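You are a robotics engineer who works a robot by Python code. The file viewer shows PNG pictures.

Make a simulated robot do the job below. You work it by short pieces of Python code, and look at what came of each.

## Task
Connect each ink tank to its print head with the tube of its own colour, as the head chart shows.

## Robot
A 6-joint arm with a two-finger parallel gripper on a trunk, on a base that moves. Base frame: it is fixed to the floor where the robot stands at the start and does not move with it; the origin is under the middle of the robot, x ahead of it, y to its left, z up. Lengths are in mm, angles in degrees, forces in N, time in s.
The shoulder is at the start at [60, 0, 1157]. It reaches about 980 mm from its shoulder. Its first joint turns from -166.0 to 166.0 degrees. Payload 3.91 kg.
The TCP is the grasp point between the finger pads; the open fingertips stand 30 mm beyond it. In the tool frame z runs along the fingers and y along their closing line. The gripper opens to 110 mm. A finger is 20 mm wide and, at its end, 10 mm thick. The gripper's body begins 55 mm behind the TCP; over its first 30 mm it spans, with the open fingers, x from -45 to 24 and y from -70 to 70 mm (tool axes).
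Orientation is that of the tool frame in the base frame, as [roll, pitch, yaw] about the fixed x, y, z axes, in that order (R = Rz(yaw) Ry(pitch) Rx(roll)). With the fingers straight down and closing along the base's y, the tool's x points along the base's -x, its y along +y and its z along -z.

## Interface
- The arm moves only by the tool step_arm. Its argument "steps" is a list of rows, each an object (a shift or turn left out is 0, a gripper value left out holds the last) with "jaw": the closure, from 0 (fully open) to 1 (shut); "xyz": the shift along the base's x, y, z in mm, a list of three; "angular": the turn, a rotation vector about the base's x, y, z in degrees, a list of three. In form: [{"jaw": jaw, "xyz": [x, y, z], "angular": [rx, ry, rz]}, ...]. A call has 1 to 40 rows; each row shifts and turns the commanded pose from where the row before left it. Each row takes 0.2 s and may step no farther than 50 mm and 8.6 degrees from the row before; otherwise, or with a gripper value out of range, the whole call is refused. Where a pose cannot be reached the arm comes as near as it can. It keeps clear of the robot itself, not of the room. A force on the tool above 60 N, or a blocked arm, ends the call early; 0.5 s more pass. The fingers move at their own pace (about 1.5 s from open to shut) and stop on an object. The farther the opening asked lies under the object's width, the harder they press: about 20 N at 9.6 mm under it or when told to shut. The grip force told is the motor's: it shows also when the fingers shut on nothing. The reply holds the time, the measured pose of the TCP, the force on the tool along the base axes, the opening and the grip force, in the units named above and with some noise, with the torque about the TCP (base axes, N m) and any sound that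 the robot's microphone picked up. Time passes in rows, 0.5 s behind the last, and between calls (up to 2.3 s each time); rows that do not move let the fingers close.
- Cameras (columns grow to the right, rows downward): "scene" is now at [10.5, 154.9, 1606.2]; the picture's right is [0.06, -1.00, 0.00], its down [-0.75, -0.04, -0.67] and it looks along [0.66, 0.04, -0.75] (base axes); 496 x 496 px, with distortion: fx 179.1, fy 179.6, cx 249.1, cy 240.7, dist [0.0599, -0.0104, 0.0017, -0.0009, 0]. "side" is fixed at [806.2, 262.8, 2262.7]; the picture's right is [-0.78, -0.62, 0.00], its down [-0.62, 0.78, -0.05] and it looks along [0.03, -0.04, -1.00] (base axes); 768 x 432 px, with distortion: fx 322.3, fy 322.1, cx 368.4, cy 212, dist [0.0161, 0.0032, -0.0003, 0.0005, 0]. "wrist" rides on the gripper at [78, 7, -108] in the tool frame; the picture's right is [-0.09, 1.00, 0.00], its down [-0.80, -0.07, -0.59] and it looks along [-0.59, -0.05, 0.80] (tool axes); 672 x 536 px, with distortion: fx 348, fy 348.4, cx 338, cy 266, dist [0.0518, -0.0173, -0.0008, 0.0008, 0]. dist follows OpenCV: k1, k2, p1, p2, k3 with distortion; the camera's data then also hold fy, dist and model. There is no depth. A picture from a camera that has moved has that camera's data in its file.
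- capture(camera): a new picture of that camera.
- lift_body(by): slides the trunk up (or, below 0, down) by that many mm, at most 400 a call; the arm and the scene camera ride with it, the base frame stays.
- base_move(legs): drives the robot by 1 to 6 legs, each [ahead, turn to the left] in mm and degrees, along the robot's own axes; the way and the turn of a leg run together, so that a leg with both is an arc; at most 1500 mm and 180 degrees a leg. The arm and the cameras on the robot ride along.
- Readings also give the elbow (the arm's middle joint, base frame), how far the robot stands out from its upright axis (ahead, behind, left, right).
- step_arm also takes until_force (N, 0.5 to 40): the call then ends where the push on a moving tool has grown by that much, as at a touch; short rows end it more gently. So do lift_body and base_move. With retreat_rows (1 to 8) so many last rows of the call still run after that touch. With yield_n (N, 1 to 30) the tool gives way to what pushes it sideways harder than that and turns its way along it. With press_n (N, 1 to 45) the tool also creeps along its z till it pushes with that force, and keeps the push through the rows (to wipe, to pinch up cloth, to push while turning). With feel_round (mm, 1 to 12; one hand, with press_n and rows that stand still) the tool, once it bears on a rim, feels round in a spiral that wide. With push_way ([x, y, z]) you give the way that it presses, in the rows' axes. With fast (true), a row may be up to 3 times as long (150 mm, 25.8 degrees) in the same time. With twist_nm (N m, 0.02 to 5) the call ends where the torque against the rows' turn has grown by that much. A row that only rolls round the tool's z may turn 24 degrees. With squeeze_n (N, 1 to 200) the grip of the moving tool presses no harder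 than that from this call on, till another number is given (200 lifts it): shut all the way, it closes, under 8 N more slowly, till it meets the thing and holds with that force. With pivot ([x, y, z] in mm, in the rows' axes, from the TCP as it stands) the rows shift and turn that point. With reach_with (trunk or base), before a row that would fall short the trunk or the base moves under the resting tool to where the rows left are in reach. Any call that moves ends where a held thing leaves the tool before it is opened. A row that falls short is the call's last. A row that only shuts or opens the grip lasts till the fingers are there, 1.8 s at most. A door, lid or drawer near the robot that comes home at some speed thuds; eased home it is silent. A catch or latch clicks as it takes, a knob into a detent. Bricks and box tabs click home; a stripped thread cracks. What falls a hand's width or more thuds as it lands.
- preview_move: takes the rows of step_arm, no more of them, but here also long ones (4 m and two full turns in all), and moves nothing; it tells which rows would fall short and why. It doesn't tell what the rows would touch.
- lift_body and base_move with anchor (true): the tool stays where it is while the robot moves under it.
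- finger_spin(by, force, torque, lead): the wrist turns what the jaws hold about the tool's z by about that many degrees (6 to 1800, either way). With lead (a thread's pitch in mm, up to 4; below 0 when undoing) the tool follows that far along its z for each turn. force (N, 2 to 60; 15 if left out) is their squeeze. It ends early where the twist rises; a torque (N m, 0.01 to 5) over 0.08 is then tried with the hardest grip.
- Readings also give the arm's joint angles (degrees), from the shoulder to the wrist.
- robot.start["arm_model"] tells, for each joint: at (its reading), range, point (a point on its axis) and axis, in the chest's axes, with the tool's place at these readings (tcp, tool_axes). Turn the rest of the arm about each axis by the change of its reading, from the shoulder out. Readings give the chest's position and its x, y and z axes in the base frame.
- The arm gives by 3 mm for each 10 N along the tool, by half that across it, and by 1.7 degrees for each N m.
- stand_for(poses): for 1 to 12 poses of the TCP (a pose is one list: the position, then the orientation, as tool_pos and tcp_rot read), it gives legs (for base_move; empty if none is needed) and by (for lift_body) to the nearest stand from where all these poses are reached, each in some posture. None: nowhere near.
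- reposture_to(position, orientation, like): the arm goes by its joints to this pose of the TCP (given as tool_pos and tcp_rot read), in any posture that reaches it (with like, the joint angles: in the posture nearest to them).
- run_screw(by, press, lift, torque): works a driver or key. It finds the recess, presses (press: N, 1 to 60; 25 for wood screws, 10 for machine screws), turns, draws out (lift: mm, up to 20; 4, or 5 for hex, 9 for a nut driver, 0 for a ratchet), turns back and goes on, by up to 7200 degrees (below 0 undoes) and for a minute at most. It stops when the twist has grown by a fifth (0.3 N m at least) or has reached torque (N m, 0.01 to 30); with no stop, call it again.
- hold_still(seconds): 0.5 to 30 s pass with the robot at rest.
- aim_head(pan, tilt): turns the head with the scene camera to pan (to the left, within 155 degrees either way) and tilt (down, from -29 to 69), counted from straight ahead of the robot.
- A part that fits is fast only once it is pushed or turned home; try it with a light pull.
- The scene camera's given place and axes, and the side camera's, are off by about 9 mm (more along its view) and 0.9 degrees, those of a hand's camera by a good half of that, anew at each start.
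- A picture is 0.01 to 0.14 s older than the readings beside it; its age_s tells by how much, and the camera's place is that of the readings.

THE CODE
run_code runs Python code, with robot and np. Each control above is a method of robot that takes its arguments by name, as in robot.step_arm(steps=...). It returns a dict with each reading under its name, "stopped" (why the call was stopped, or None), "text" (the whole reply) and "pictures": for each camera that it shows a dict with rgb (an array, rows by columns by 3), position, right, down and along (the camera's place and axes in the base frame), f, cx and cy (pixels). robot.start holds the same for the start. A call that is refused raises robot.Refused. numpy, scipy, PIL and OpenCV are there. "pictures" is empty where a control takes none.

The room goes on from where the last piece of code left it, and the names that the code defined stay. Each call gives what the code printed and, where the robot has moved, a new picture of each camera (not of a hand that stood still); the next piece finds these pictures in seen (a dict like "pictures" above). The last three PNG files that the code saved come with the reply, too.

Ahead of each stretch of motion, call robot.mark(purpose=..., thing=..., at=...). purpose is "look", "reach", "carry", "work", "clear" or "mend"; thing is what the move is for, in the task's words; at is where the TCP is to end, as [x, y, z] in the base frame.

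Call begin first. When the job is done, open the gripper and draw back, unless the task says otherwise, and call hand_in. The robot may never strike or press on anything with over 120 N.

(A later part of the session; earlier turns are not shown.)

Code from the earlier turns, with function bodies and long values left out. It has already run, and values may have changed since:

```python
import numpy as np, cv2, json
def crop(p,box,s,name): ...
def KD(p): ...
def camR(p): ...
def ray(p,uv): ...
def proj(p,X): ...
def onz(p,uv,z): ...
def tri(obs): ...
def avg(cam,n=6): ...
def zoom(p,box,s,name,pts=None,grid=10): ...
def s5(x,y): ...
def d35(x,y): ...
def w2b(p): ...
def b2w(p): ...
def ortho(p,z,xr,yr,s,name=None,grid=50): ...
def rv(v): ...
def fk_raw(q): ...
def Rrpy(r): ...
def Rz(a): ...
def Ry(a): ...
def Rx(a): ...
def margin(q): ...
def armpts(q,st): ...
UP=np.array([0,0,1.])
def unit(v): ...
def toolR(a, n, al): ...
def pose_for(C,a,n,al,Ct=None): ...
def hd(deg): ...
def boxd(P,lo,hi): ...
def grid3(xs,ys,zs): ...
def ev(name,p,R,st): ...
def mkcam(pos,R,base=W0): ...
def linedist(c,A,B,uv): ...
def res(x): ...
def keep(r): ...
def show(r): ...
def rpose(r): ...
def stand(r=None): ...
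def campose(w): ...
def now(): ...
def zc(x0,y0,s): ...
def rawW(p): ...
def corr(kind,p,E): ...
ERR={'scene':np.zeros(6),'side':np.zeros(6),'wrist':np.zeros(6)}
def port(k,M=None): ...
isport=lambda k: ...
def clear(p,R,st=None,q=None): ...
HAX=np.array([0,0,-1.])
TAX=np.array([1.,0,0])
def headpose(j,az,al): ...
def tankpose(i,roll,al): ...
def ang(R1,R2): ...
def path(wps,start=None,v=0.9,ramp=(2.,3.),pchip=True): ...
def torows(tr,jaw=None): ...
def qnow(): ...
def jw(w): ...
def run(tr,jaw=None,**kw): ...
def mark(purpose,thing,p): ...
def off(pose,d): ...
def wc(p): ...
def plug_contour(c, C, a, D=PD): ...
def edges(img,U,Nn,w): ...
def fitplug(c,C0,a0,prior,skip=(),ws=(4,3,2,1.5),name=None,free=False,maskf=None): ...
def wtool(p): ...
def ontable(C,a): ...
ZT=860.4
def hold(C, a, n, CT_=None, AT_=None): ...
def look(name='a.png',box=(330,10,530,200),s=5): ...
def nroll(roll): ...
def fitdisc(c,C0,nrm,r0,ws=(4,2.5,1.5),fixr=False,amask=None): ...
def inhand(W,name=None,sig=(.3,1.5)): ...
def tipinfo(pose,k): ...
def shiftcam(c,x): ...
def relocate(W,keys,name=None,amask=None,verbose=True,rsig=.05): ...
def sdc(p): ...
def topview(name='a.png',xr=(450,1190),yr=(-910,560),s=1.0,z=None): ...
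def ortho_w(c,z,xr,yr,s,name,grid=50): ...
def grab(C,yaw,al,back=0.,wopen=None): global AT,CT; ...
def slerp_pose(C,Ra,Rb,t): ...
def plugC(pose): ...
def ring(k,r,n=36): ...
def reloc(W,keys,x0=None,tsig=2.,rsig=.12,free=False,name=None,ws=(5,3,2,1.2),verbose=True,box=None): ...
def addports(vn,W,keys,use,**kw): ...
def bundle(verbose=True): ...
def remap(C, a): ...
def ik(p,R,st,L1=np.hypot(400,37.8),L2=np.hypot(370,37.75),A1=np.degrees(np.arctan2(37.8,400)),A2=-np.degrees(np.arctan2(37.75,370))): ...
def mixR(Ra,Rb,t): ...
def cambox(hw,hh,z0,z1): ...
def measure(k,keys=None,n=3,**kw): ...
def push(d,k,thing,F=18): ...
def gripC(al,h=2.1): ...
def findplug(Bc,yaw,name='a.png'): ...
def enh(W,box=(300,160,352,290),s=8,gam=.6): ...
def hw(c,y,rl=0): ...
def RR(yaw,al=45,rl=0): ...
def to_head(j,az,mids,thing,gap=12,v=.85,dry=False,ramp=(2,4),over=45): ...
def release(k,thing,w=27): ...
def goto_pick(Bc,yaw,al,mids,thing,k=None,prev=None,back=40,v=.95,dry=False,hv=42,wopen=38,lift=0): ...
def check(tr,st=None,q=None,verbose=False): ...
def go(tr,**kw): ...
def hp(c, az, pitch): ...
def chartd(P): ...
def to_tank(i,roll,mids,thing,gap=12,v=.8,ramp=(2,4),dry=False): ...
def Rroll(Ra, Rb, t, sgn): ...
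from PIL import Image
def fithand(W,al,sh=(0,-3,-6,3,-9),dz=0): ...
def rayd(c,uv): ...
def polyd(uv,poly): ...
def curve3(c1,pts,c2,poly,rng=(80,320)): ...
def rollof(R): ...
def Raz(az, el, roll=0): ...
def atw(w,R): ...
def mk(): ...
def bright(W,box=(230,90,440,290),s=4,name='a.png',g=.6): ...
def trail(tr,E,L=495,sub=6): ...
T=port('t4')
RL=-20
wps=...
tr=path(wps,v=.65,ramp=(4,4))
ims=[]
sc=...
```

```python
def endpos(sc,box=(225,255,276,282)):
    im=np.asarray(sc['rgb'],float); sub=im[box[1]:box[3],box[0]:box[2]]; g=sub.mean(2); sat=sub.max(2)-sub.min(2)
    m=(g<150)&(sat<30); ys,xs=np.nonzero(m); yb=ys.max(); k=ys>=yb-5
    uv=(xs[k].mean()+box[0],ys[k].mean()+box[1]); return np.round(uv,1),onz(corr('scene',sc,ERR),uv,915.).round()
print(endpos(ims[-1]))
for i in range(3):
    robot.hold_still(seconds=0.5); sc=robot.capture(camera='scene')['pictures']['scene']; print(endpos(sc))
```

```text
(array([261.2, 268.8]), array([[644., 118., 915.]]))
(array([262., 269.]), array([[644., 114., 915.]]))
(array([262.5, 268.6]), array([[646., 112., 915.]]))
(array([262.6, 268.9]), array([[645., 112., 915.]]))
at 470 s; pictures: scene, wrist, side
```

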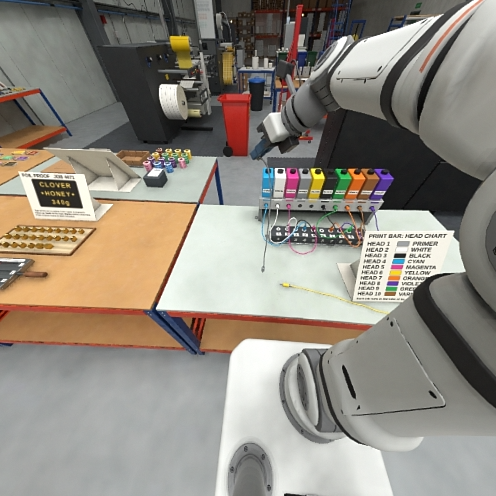

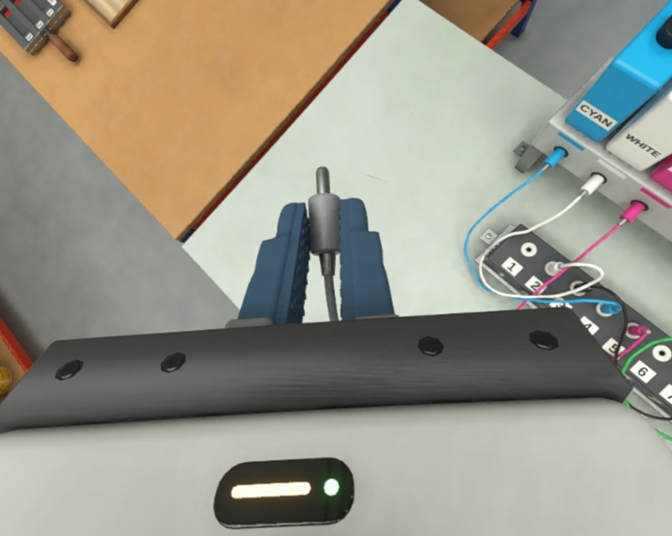

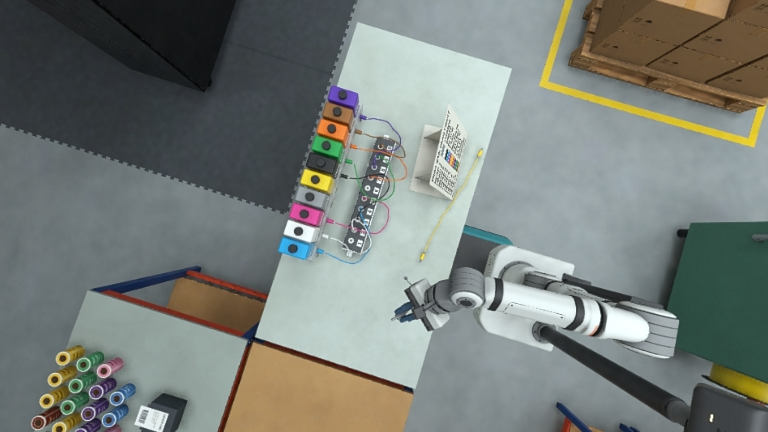

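```python
tr=path(wps,v=.65,ramp=(4,4))
mark('carry','primer tube',hold(T-[12.3,0,0],TAX,nroll(RL))[0]); go(tr)
d,W,cc=measure('t4',['t4','t5'])
p=topview('b.png',xr=(450,1050),yr=(-400,330),s=1.4)
```

```text
rows 22 clear (59, 'fing-rack', 21) joint margin 34 max dq 5 min|q6| 23 q end [13. 48. 91. 96. 23. 89.]
t 475.0 tcpW [ 963.29  -91.94 1009.  ] F [ 0.65 -0.25  0.9 ] T [0.03 0.04 0.  ] w 13.6 gf 19.8 q [13, 48, 91, 98, 23, 88] stop: None
    joints allow a turn about the tool's z of: [80.0, -260.0]
   miss [-0.58 -0.38 -1.51] 0.43 deg
t4:36/36 t5:36/36 
   shift [ 0.03 -1.3   0.31  0.01  0.   -0.02  0.02  0.01] sd [0.25 0.3  0.2 ]
   tip-port [-12.43  -1.74  -0.97] tilt 0.3 | in hand moved [-0.02 -0.33 -0.05] [ 0.01  0.01 -0.01] 0.11
at 475 s; pictures: scene, wrist, side, b.png
```

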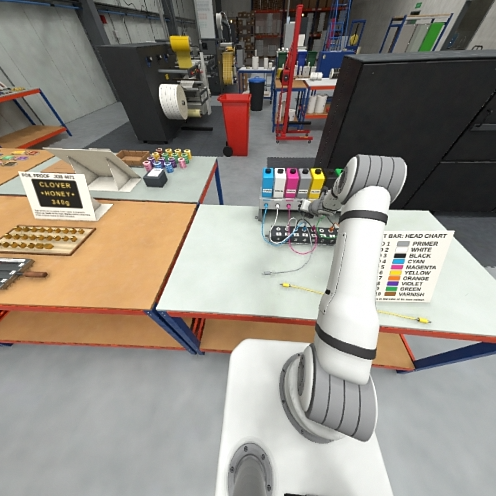

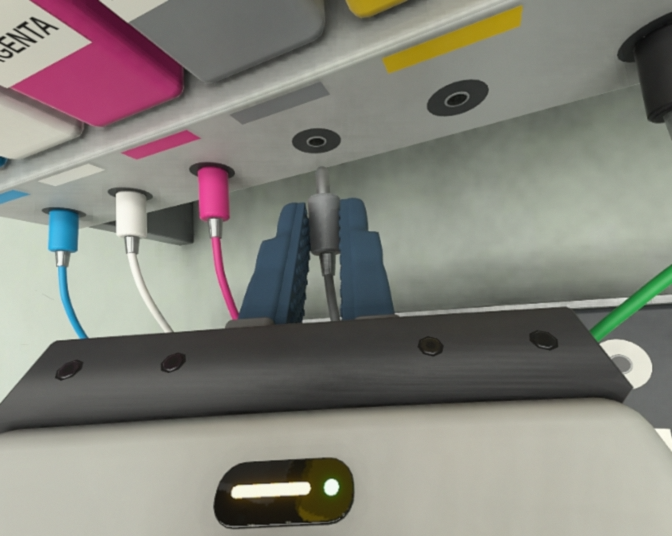

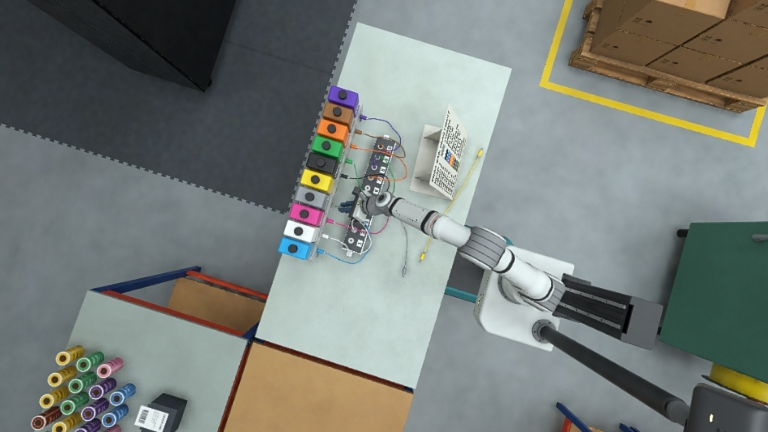

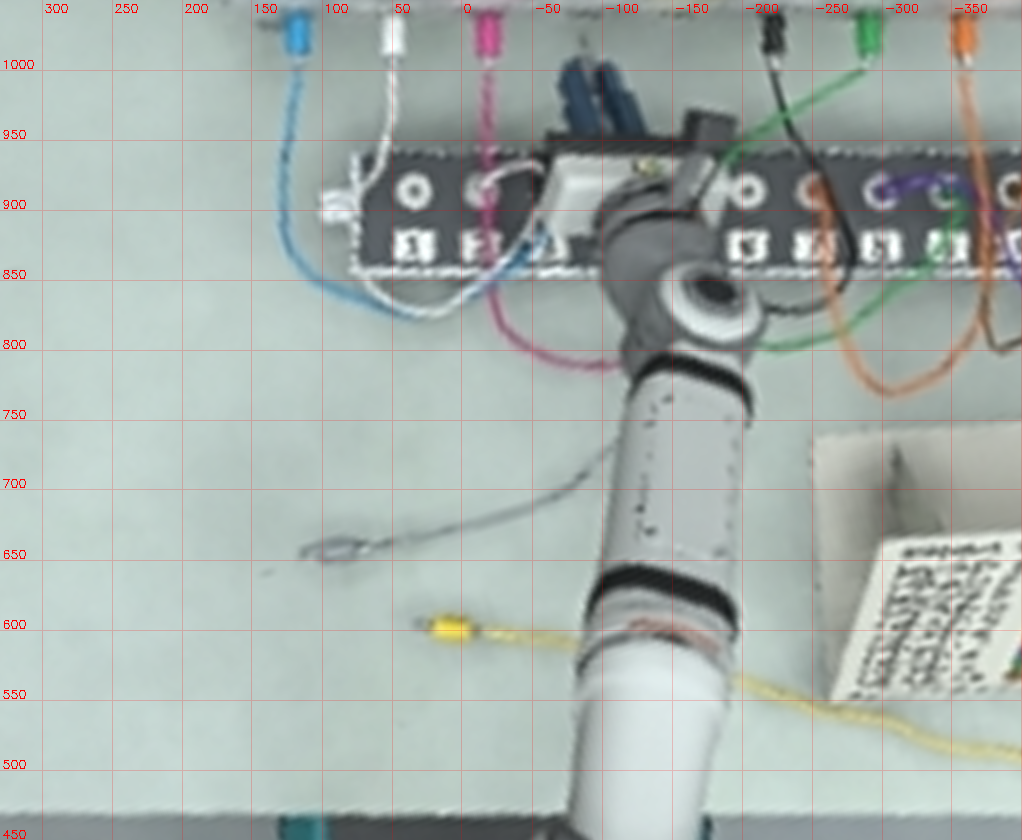

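```python
r=push(d,'t4','primer tube'); d2,W,cc=measure('t4',['t5'])
p=topview('b.png',xr=(550,1050),yr=(-300,200),s=2)
```

```text
t 478.8 tcpW [ 991.61  -90.76 1010.4 ] F [ 1.87 -2.65 -1.5 ] T [-0.05  0.05 -0.07] w 13.6 gf 19.7 q [12, 50, 85, 88, 22, 98] stop: None
    mean force: [2.76, -1.21, -1.23]
    joints allow a turn about the tool's z of: [70.0, -270.0]
    a touch in row 13; it went on from row 17
    heard: snap
t5:36/36 
   shift [ 0.14 -1.54 -1.08 -0.01  0.04  0.01  0.   -0.  ] sd [0.36 0.31 0.54]
   tip-port [14.63 -0.37 -0.32] tilt 0.2 | in hand moved [-0.31  0.93 -0.25] [-0.03  0.03  0.03] 0.28
at 479 s; pictures: scene, wrist, side, b.png
```

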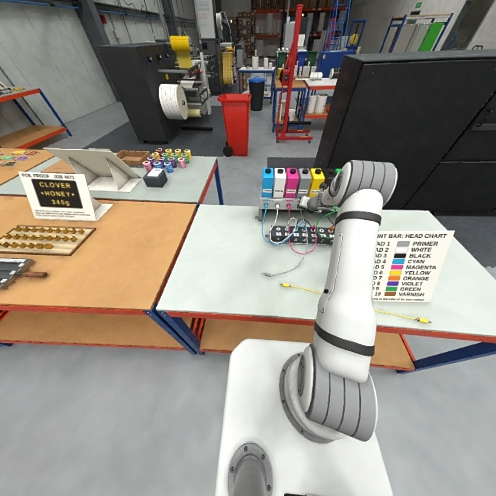

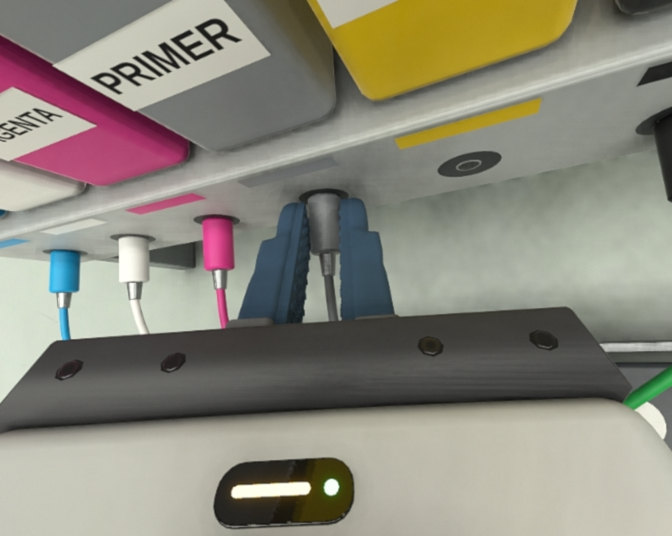

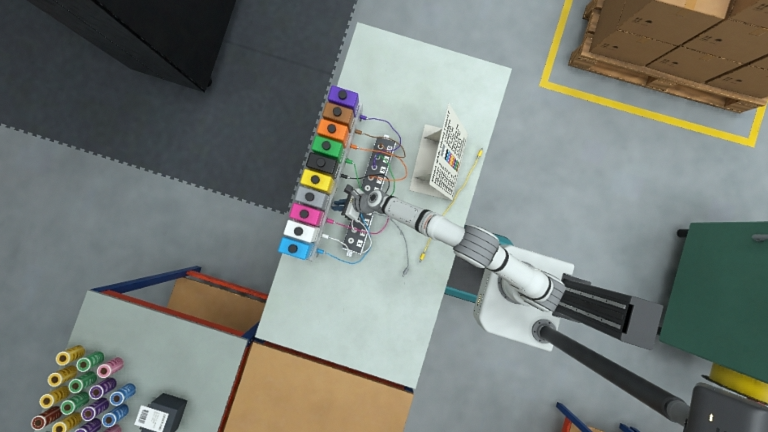

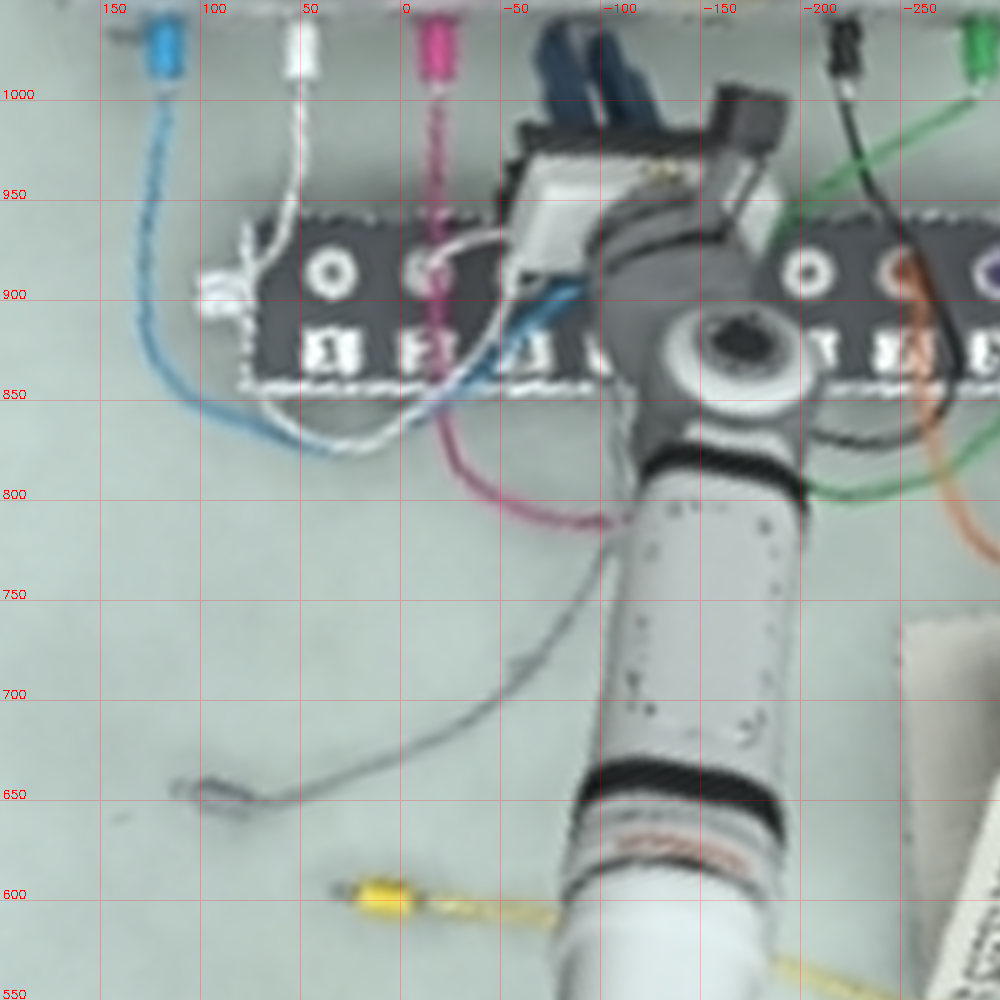

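```python
Bc=np.array([653,89,ZT+7]); s=now(); g=pose_for(Bc,hd(82),UP,45)
mids=[([880,-80,1080],.2),([735,5,1040],.7)]
tr=goto_pick(Bc,82,45,mids,'primer tube','t4','primer tube',back=42,lift=5,dry=True,v=.9); q=check(tr,verbose=True)
if q is not None:
    goto_pick(Bc,82,45,mids,'primer tube','t4','primer tube',back=42,lift=5,v=.9); C,yaw,W=findplug(Bc,80)
    p=topview('b.png',xr=(550,1050),yr=(-300,200),s=2)
```

```text
rows 15 clear (39, 'fing-rack', 0) joint margin 18 max dq 9 min|q6| 22 q end [ 10.  41. 129.  78.  46.  15.]
grasp [([9, 47, 127, 84, 45, 8], 20), ([9, 47, 127, -96, -45, -172], 0)] (37, 'body-table')
0 [ 985.  -92. 1020.] [12. 49. 86. 88. 22. 98.] (39, 'fing-rack')
1 [ 963.  -99. 1044.] [14. 44. 91. 88. 23. 98.] (63, 'fing-rack')
2 [ 925.  -93. 1066.] [15. 39. 98. 88. 27. 91.] (89, 'wrist-chart')
3 [ 893.  -84. 1078.] [ 16.  35. 103.  87.  32.  85.] (77, 'wrist-chart')
4 [ 867.  -75. 1080.] [ 17.  33. 106.  85.  36.  78.] (67, 'wrist-chart')
5 [ 842.  -64. 1077.] [ 18.  32. 109.  83.  40.  72.] (60, 'wrist-chart')
6 [ 816.  -49. 1072.] [ 18.  31. 112.  81.  44.  66.] (57, 'wrist-chart')
7 [ 789.  -32. 1064.] [ 18.  30. 116.  79.  46.  59.] (58, 'wrist-chart')
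8 [ 762.  -13. 1053.] [ 17.  30. 119.  78.  48.  52.] (63, 'wrist-chart')
9 [ 734.    5. 1040.] [ 16.  30. 122.  76.  49.  46.] (72, 'wrist-chart')
10 [ 708.   23. 1018.] [ 15.  31. 125.  75.  49.  38.] (82, 'wrist-chart')
11 [683.  40. 986.] [ 13.  34. 127.  76.  48.  28.] (95, 'wrist-chart')
12 [664.  54. 956.] [ 11.  38. 128.  77.  47.  21.] (101, 'body-table')
13 [653.  62. 939.] [ 10.  40. 128.  78.  46.  16.] (85, 'body-table')
14 [650.  65. 933.] [ 10.  41. 129.  78.  46.  15.] (79, 'body-table')
rows 15 clear (39, 'fing-rack', 0) joint margin 18 max dq 9 min|q6| 22 q end [ 10.  41. 129.  78.  46.  15.]
rows 15 clear (39, 'fing-rack', 0) joint margin 18 max dq 9 min|q6| 22 q end [ 10.  41. 129.  78.  46.  15.]
grasp [([9, 47, 127, 84, 45, 8], 20), ([9, 47, 127, -96, -45, -172], 0)] (37, 'body-table')
t 483.2 tcpW [650.84  61.95 933.8 ] F [1.15 0.2  0.  ] T [-0.01  0.01  0.01] w 37.8 gf 0.1 q [10, 41, 129, 78, 46, 15] stop: None
    joints allow a turn about the tool's z of: [150.0, -180.0]
   miss [ 0.94 -2.13  1.03] 0.34 deg
plug [650.2   88.57 867.4 ] yaw 77.1 err 0.2 48
at 483 s; pictures: scene, wrist, side, a.png, b.png
```

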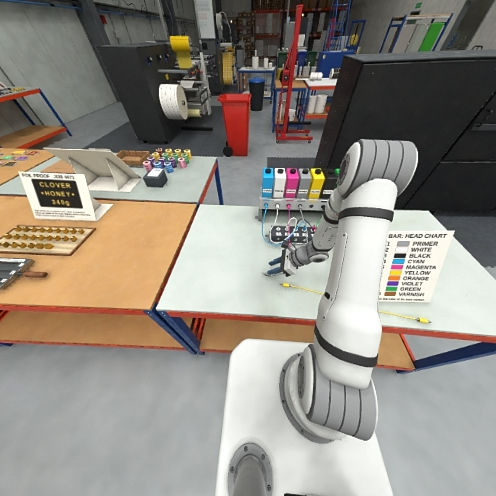

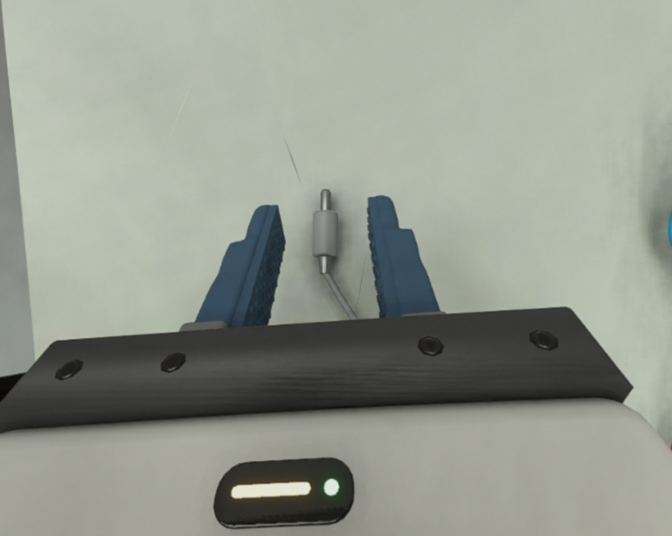

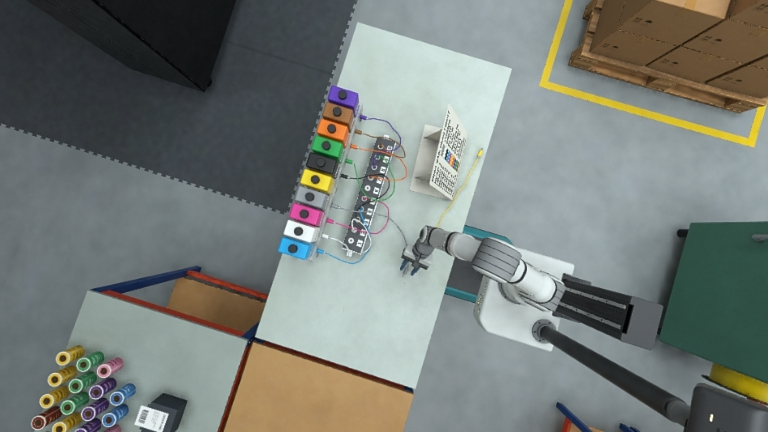

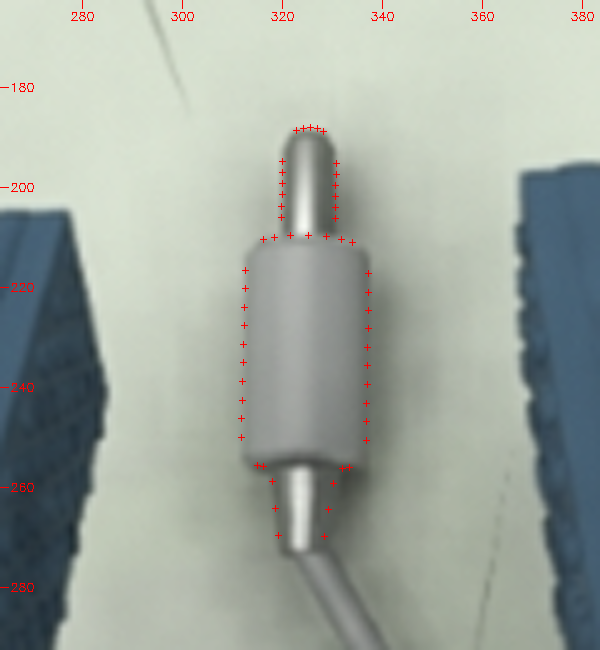

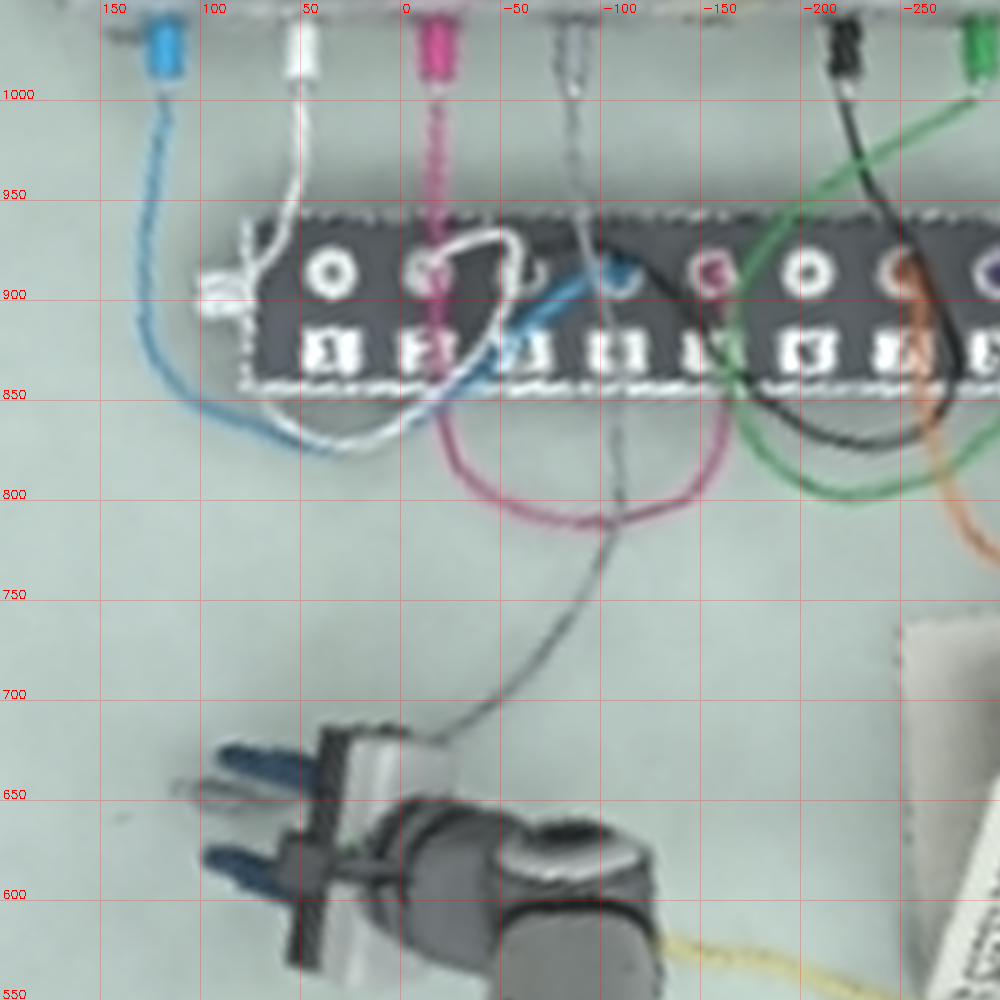

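```python
W=grab(C,78.5,45,back=0.3); CT,AT=fithand(W,45)
H=port('h1'); AZ=120
wps=[hp([654,92,925],82,4),hp([712,100,1005],94,31),hp([815,80,1045],108,63),hp([897,44,1022],118,86),hp(H+[-1,1,66],AZ,90),hp(H+[0,0,38],AZ,90)]
tr=path(wps,v=.78,ramp=(2,4)); check(tr,verbose=True)
```

```text
t 487.8 tcpW [645.28  68.92 888.1 ] F [-0.17 -0.15  0.1 ] T [-0.02 -0.02 -0.01] w 13.5 gf 20.1 q [9, 47, 129, 89, 45, 5] stop: None
    joints allow a turn about the tool's z of: [160.0, -170.0]
    a touch in row 15; it went on from row 17
corner z 861.3 CT [-2.05  0.35 31.17] AT [ 0.71 -0.01  0.71] e 0.12 24 front gap 4.6
corner z 861.3 CT [-2.05  0.36 31.17] AT [ 0.71 -0.01  0.71] e 0.11 24 front gap 4.6
0 [646.  69. 899.] [  9.  45. 129.  87.  44.   7.] (46, 'body-table')
1 [648.  71. 928.] [  8.  40. 130.  81.  43.  14.] (77, 'body-table')
2 [655.  76. 965.] [  6.  34. 128.  70.  42.  27.] (120, 'body-table')
3 [668.  82. 991.] [  2.  30. 125.  58.  39.  41.] (153, 'body-table')
4 [ 682.   88. 1010.] [ -1.  28. 122.  46.  39.  54.] (165, 'body-bar')
5 [ 697.   93. 1024.] [ -4.  27. 118.  33.  39.  66.] (169, 'fing-bar')
6 [ 712.   94. 1036.] [ -6.  27. 114.  22.  41.  76.] (168, 'fing-bar')
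7 [ 727.   94. 1046.] [ -9.  28. 109.  12.  43.  84.] (168, 'fing-bar')
8 [ 746.   94. 1056.] [-11.  29. 105.   3.  46.  90.] (169, 'fing-bar')
9 [ 766.   93. 1064.] [-13.  30. 101.  -5.  49.  95.] (171, 'fing-bar')
10 [ 786.   92. 1071.] [-14.  32.  97. -13.  52.  98.] (171, 'body-rack')
11 [ 806.   91. 1074.] [-16.  34.  93. -20.  54. 101.] (153, 'body-rack')
12 [ 825.   89. 1073.] [-17.  37.  91. -28.  55. 104.] (136, 'body-rack')
13 [ 846.   82. 1068.] [-18.  39.  88. -35.  56. 107.] (118, 'body-rack')
14 [ 867.   74. 1059.] [-18.  42.  86. -43.  56. 110.] (101, 'body-rack')
15 [ 886.   64. 1045.] [-18.  45.  85. -52.  55. 114.] (87, 'body-rack')
16 [ 897.   55. 1016.] [-18.  49.  85. -58.  53. 119.] (79, 'body-rack')
17 [899.  52. 992.] [-18.  51.  85. -61.  52. 121.] (75, 'body-rack')
18 [900.  52. 977.] [-17.  53.  85. -62.  52. 123.] (63, 'fing-bar')
19 [900.  52. 972.] [-17.  53.  85. -62.  51. 123.] (58, 'fing-bar')
rows 20 clear (46, 'body-table', 0) joint margin 17 max dq 14 min|q6| 39 q end [-17.  53.  85. -62.  51. 123.]
at 488 s; pictures: scene, wrist, side, a.png
```

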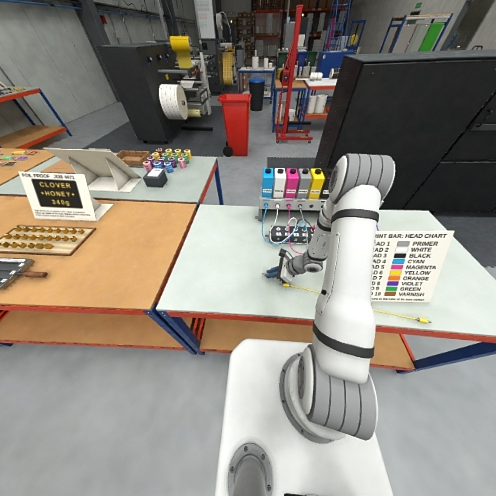

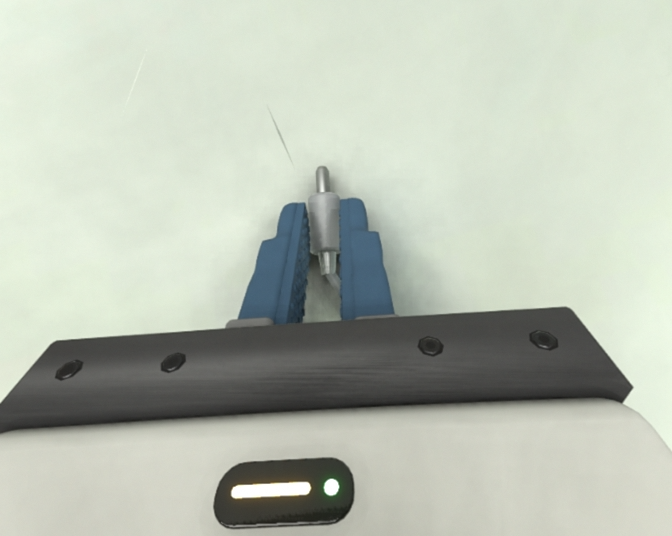

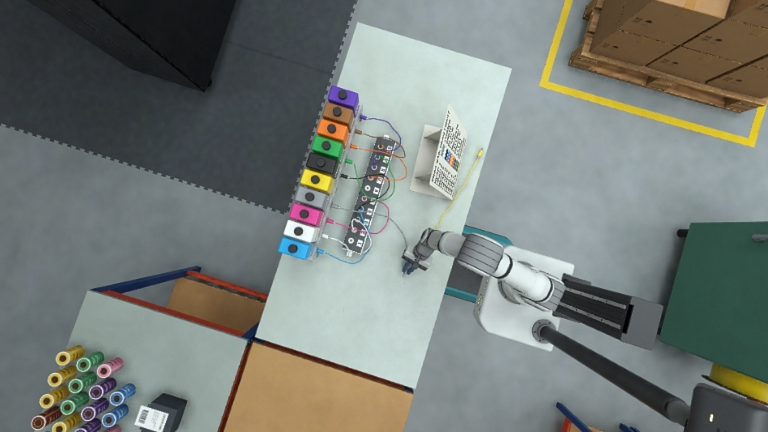

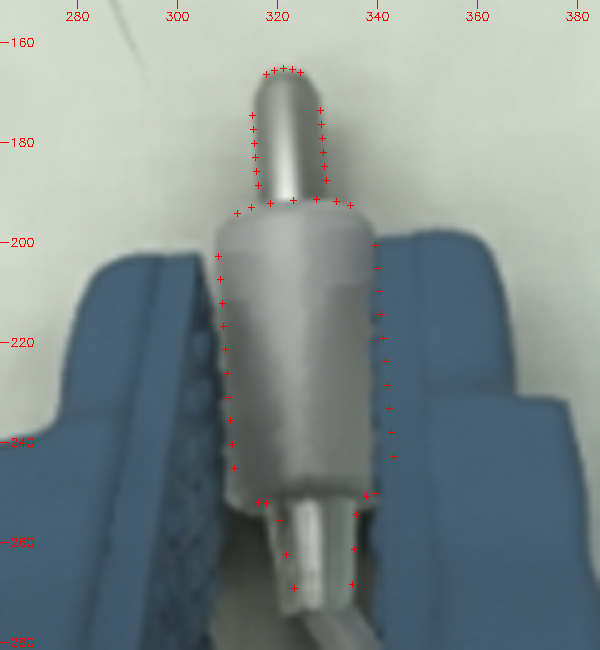

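```python
mark('carry','primer tube',hold(H+[0,0,12.3],HAX,hd(AZ))[0]); go(tr)
d,W,cc=measure('h1',['h1']); bright(W)
p=avg('side',4); zoom(p,(315,185,425,295),8,'b.png')
```

```text
rows 20 clear (46, 'body-table', 0) joint margin 17 max dq 14 min|q6| 39 q end [-17.  53.  85. -62.  51. 123.]
t 492.3 tcpW [899.8   52.71 971.  ] F [-0.93  0.36 -0.4 ] T [0.   0.   0.02] w 13.5 gf 20.2 q [-18, 53, 85, -63, 51, 124] stop: None
    joints allow a turn about the tool's z of: [50.0, -290.0]
   miss [-1.43  1.09 -2.06] 0.17 deg
h1:36/36 
   shift [ 1.42  1.01 -1.02 -0.01 -0.03  0.02  0.   -0.  ] sd [0.42 0.59 0.48]
   tip-port [-0.23  1.87  8.01] tilt 0.9 | in hand moved [-0.13 -0.22 -0.19] [ 0.03  0.01 -0.03] 0.23
at 492 s; pictures: scene, wrist, side, a.png, b.png
```

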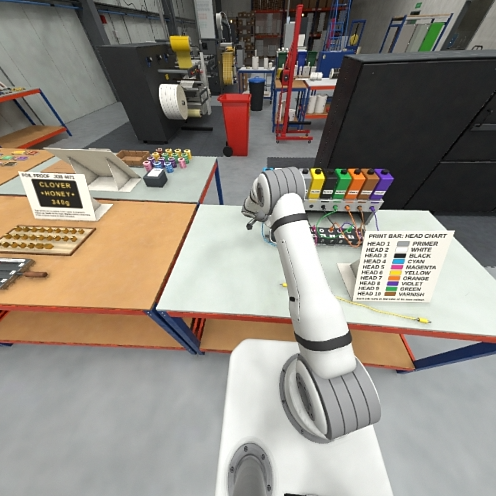

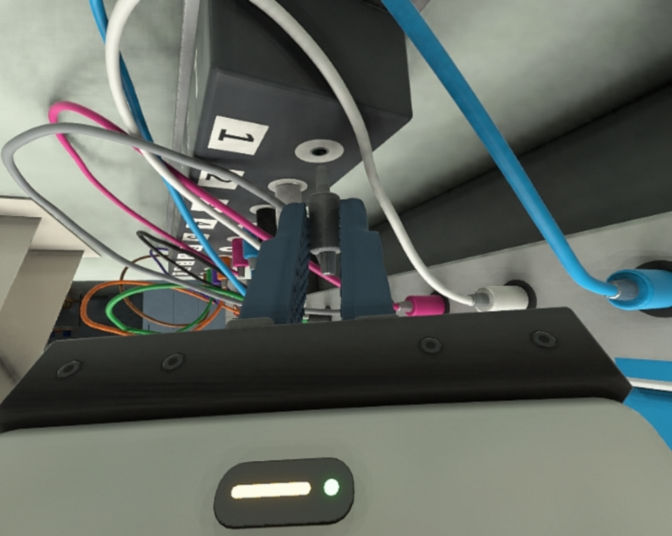

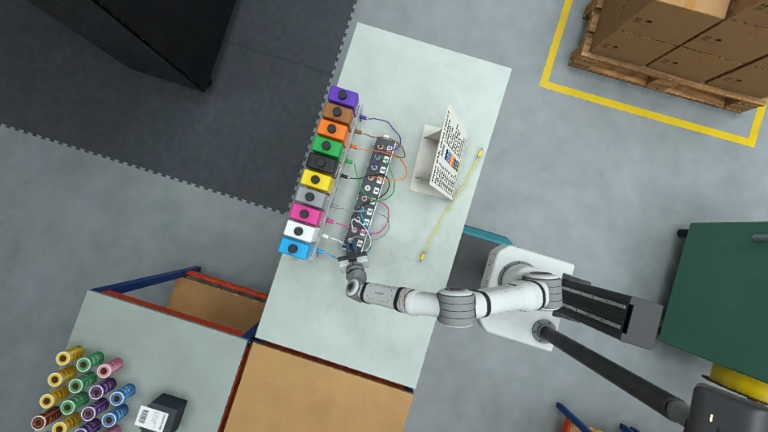

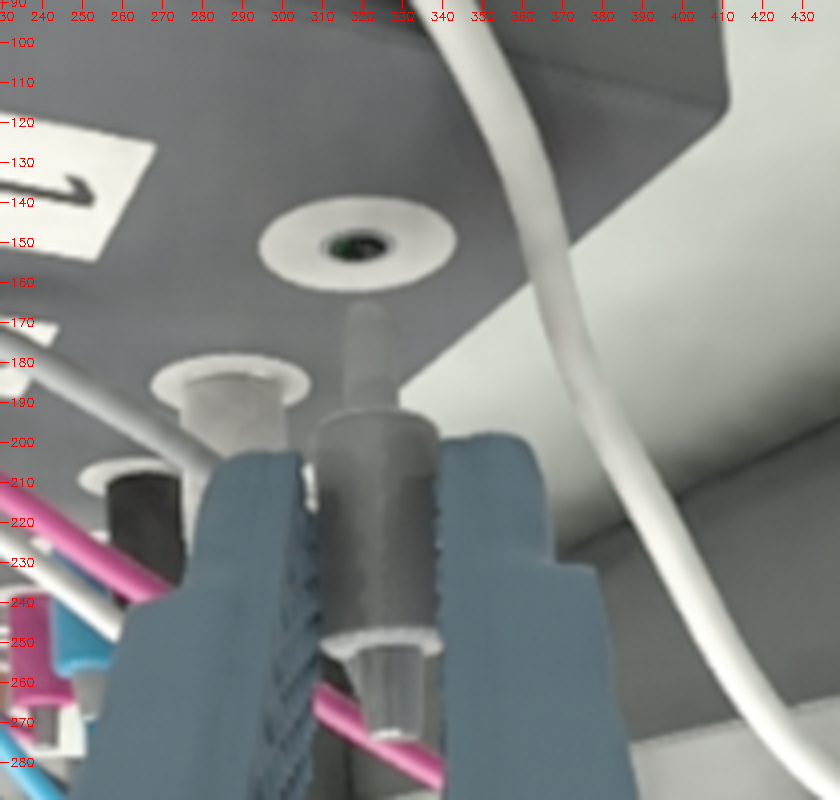

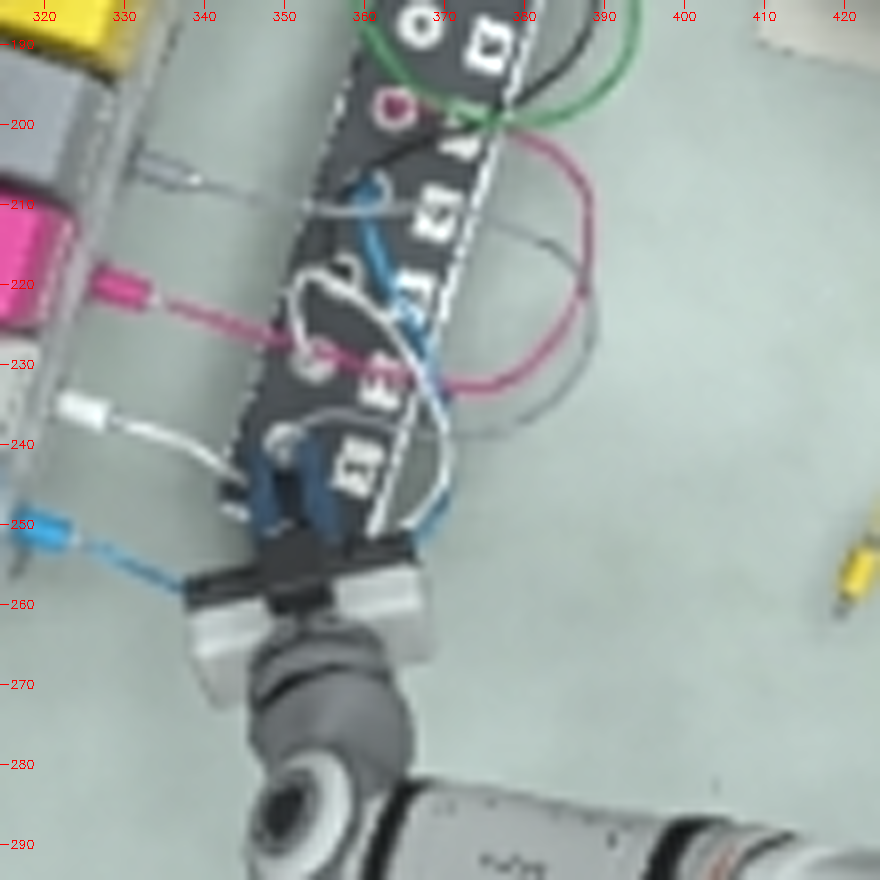

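```python
r=push(d,'h1','primer tube'); W=avg('wrist',3); bright(W)
p=avg('side',4); zoom(p,(315,185,425,295),8,'b.png')
```

```text
t 496.1 tcpW [900.29  48.98 947.4 ] F [-2.43  0.94 -6.9 ] T [ 0.12  0.09 -0.04] w 13.5 gf 20.2 q [-17, 56, 84, -64, 50, 125] stop: None
    mean force: [-1.24, -0.32, -6.64]
    joints allow a turn about the tool's z of: [40.0, -290.0]
    a touch in row 13; it went on from row 16
    heard: snap
at 496 s; pictures: scene, wrist, side, a.png, b.png
```

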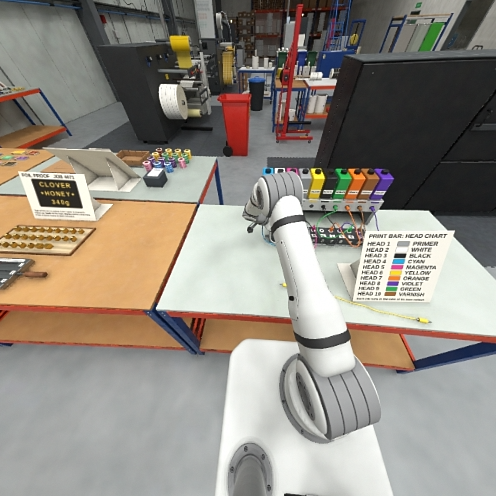

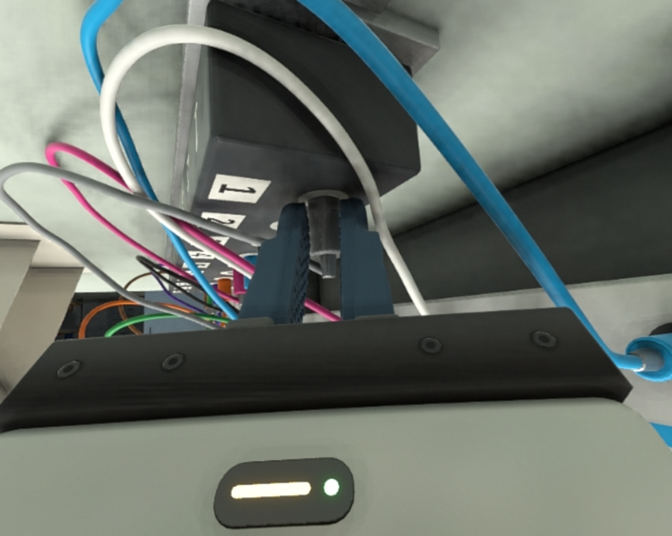

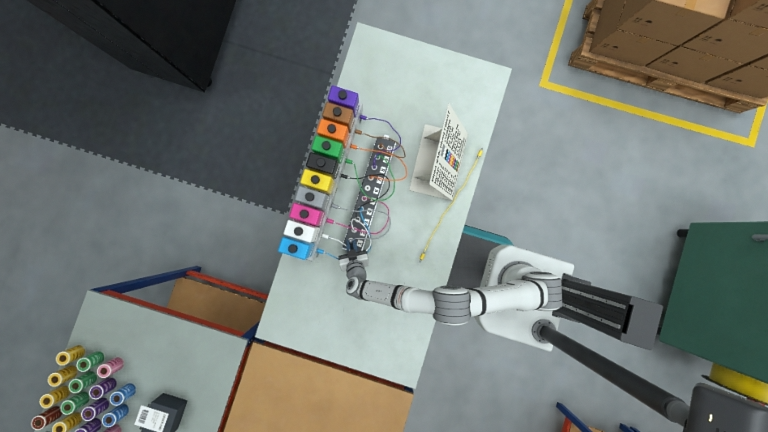

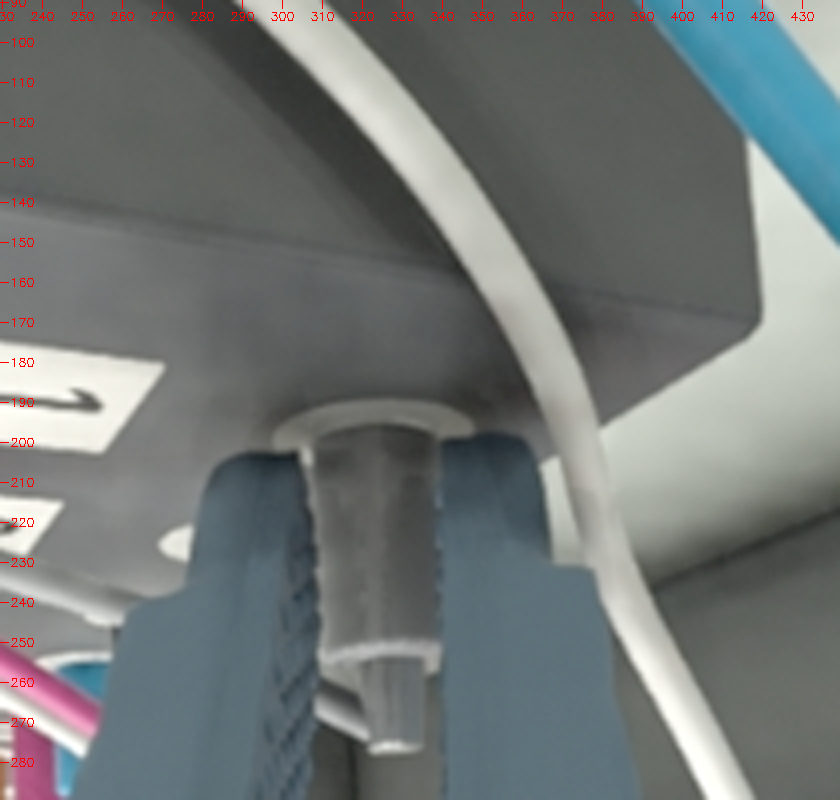

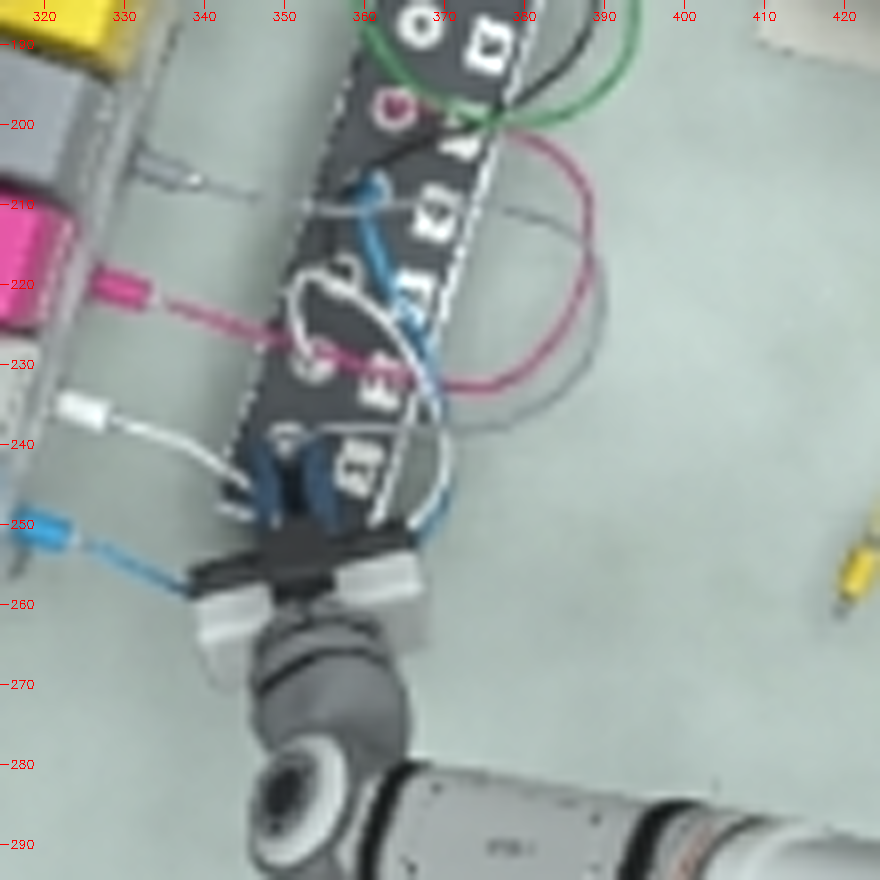

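```python
Bc=np.array([602,8,ZT+7]); s=now(); g=pose_for(Bc,hd(86),UP,45)
mids=[([815,95,1040],.22),([680,30,1030],.72)]
tr=goto_pick(Bc,86,45,mids,'yellow tube','h1','primer tube',back=42,lift=8,dry=True,v=.9); q=check(tr,verbose=True)
```

```text
rows 17 clear (41, 'fing-bar', 0) joint margin 16 max dq 13 min|q6| 33 q end [ 23.  40. 131.  64.  48.  11.]
grasp [([23, 47, 130, 69, 46, 5], 17)] (37, 'body-table')
0 [898.  57. 955.] [-18.  55.  85. -62.  51. 124.] (41, 'fing-bar')
1 [889.  74. 980.] [-20.  52.  86. -61.  53. 123.] (67, 'fing-bar')
2 [ 864.   86. 1011.] [-21.  46.  90. -55.  52. 121.] (104, 'fing-bar')
3 [ 840.   92. 1031.] [-20.  41.  94. -46.  49. 118.] (131, 'fing-bar')
4 [ 820.   95. 1040.] [-19.  37.  97. -38.  46. 114.] (142, 'fing-bar')
5 [ 801.   94. 1040.] [-17.  34. 101. -30.  42. 109.] (146, 'fing-bar')
6 [ 782.   89. 1040.] [-15.  32. 104. -21.  39. 103.] (148, 'fing-bar')
7 [ 763.   81. 1039.] [-12.  29. 108. -10.  36.  95.] (152, 'fing-bar')
8 [ 742.   69. 1037.] [ -8.  27. 112.   2.  34.  84.] (158, 'fing-bar')
9 [ 720.   55. 1035.] [ -4.  25. 117.  15.  33.  72.] (167, 'fing-bar')
10 [ 698.   40. 1032.] [  1.  24. 120.  28.  35.  59.] (178, 'fing-bar')
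11 [ 675.   28. 1029.] [  5.  23. 124.  38.  38.  48.] (163, 'wrist-chart')
12 [ 653.   15. 1012.] [ 10.  25. 127.  48.  40.  37.] (127, 'wrist-chart')
13 [632.   3. 984.] [ 15.  30. 130.  56.  43.  25.] (95, 'wrist-chart')
14 [614.  -8. 956.] [ 20.  35. 131.  61.  46.  17.] (72, 'wrist-chart')
15 [604. -14. 938.] [ 22.  39. 131.  63.  48.  12.] (59, 'wrist-chart')
16 [600. -17. 933.] [ 23.  40. 131.  64.  48.  11.] (55, 'wrist-chart')
rows 17 clear (41, 'fing-bar', 0) joint margin 16 max dq 13 min|q6| 33 q end [ 23.  40. 131.  64.  48.  11.]
at 496 s; pictures: none, as the robot has not moved
```

```python
goto_pick(Bc,86,45,mids,'yellow tube','h1','primer tube',back=42,lift=8,v=.9); C,yaw,W=findplug(Bc,86)
p=topview('b.png',xr=(450,1050),yr=(-600,200),s=1.4)
```

```text
rows 17 clear (41, 'fing-bar', 0) joint margin 16 max dq 13 min|q6| 33 q end [ 23.  40. 131.  64.  48.  11.]
grasp [([23, 47, 130, 69, 46, 5], 17)] (37, 'body-table')
t 500.9 tcpW [600.35 -16.96 933.3 ] F [ 0.27 -0.42  0.6 ] T [ 0.02 -0.03  0.02] w 37.7 gf 0.2 q [24, 40, 131, 64, 48, 11] stop: None
    joints allow a turn about the tool's z of: [160.0, -180.0]
   miss [-0.44 -0.45  0.78] 0.37 deg
plug [600.25   8.1  867.39] yaw 83.7 err 0.12 48
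at 501 s; pictures: scene, wrist, side, a.png, b.png
```

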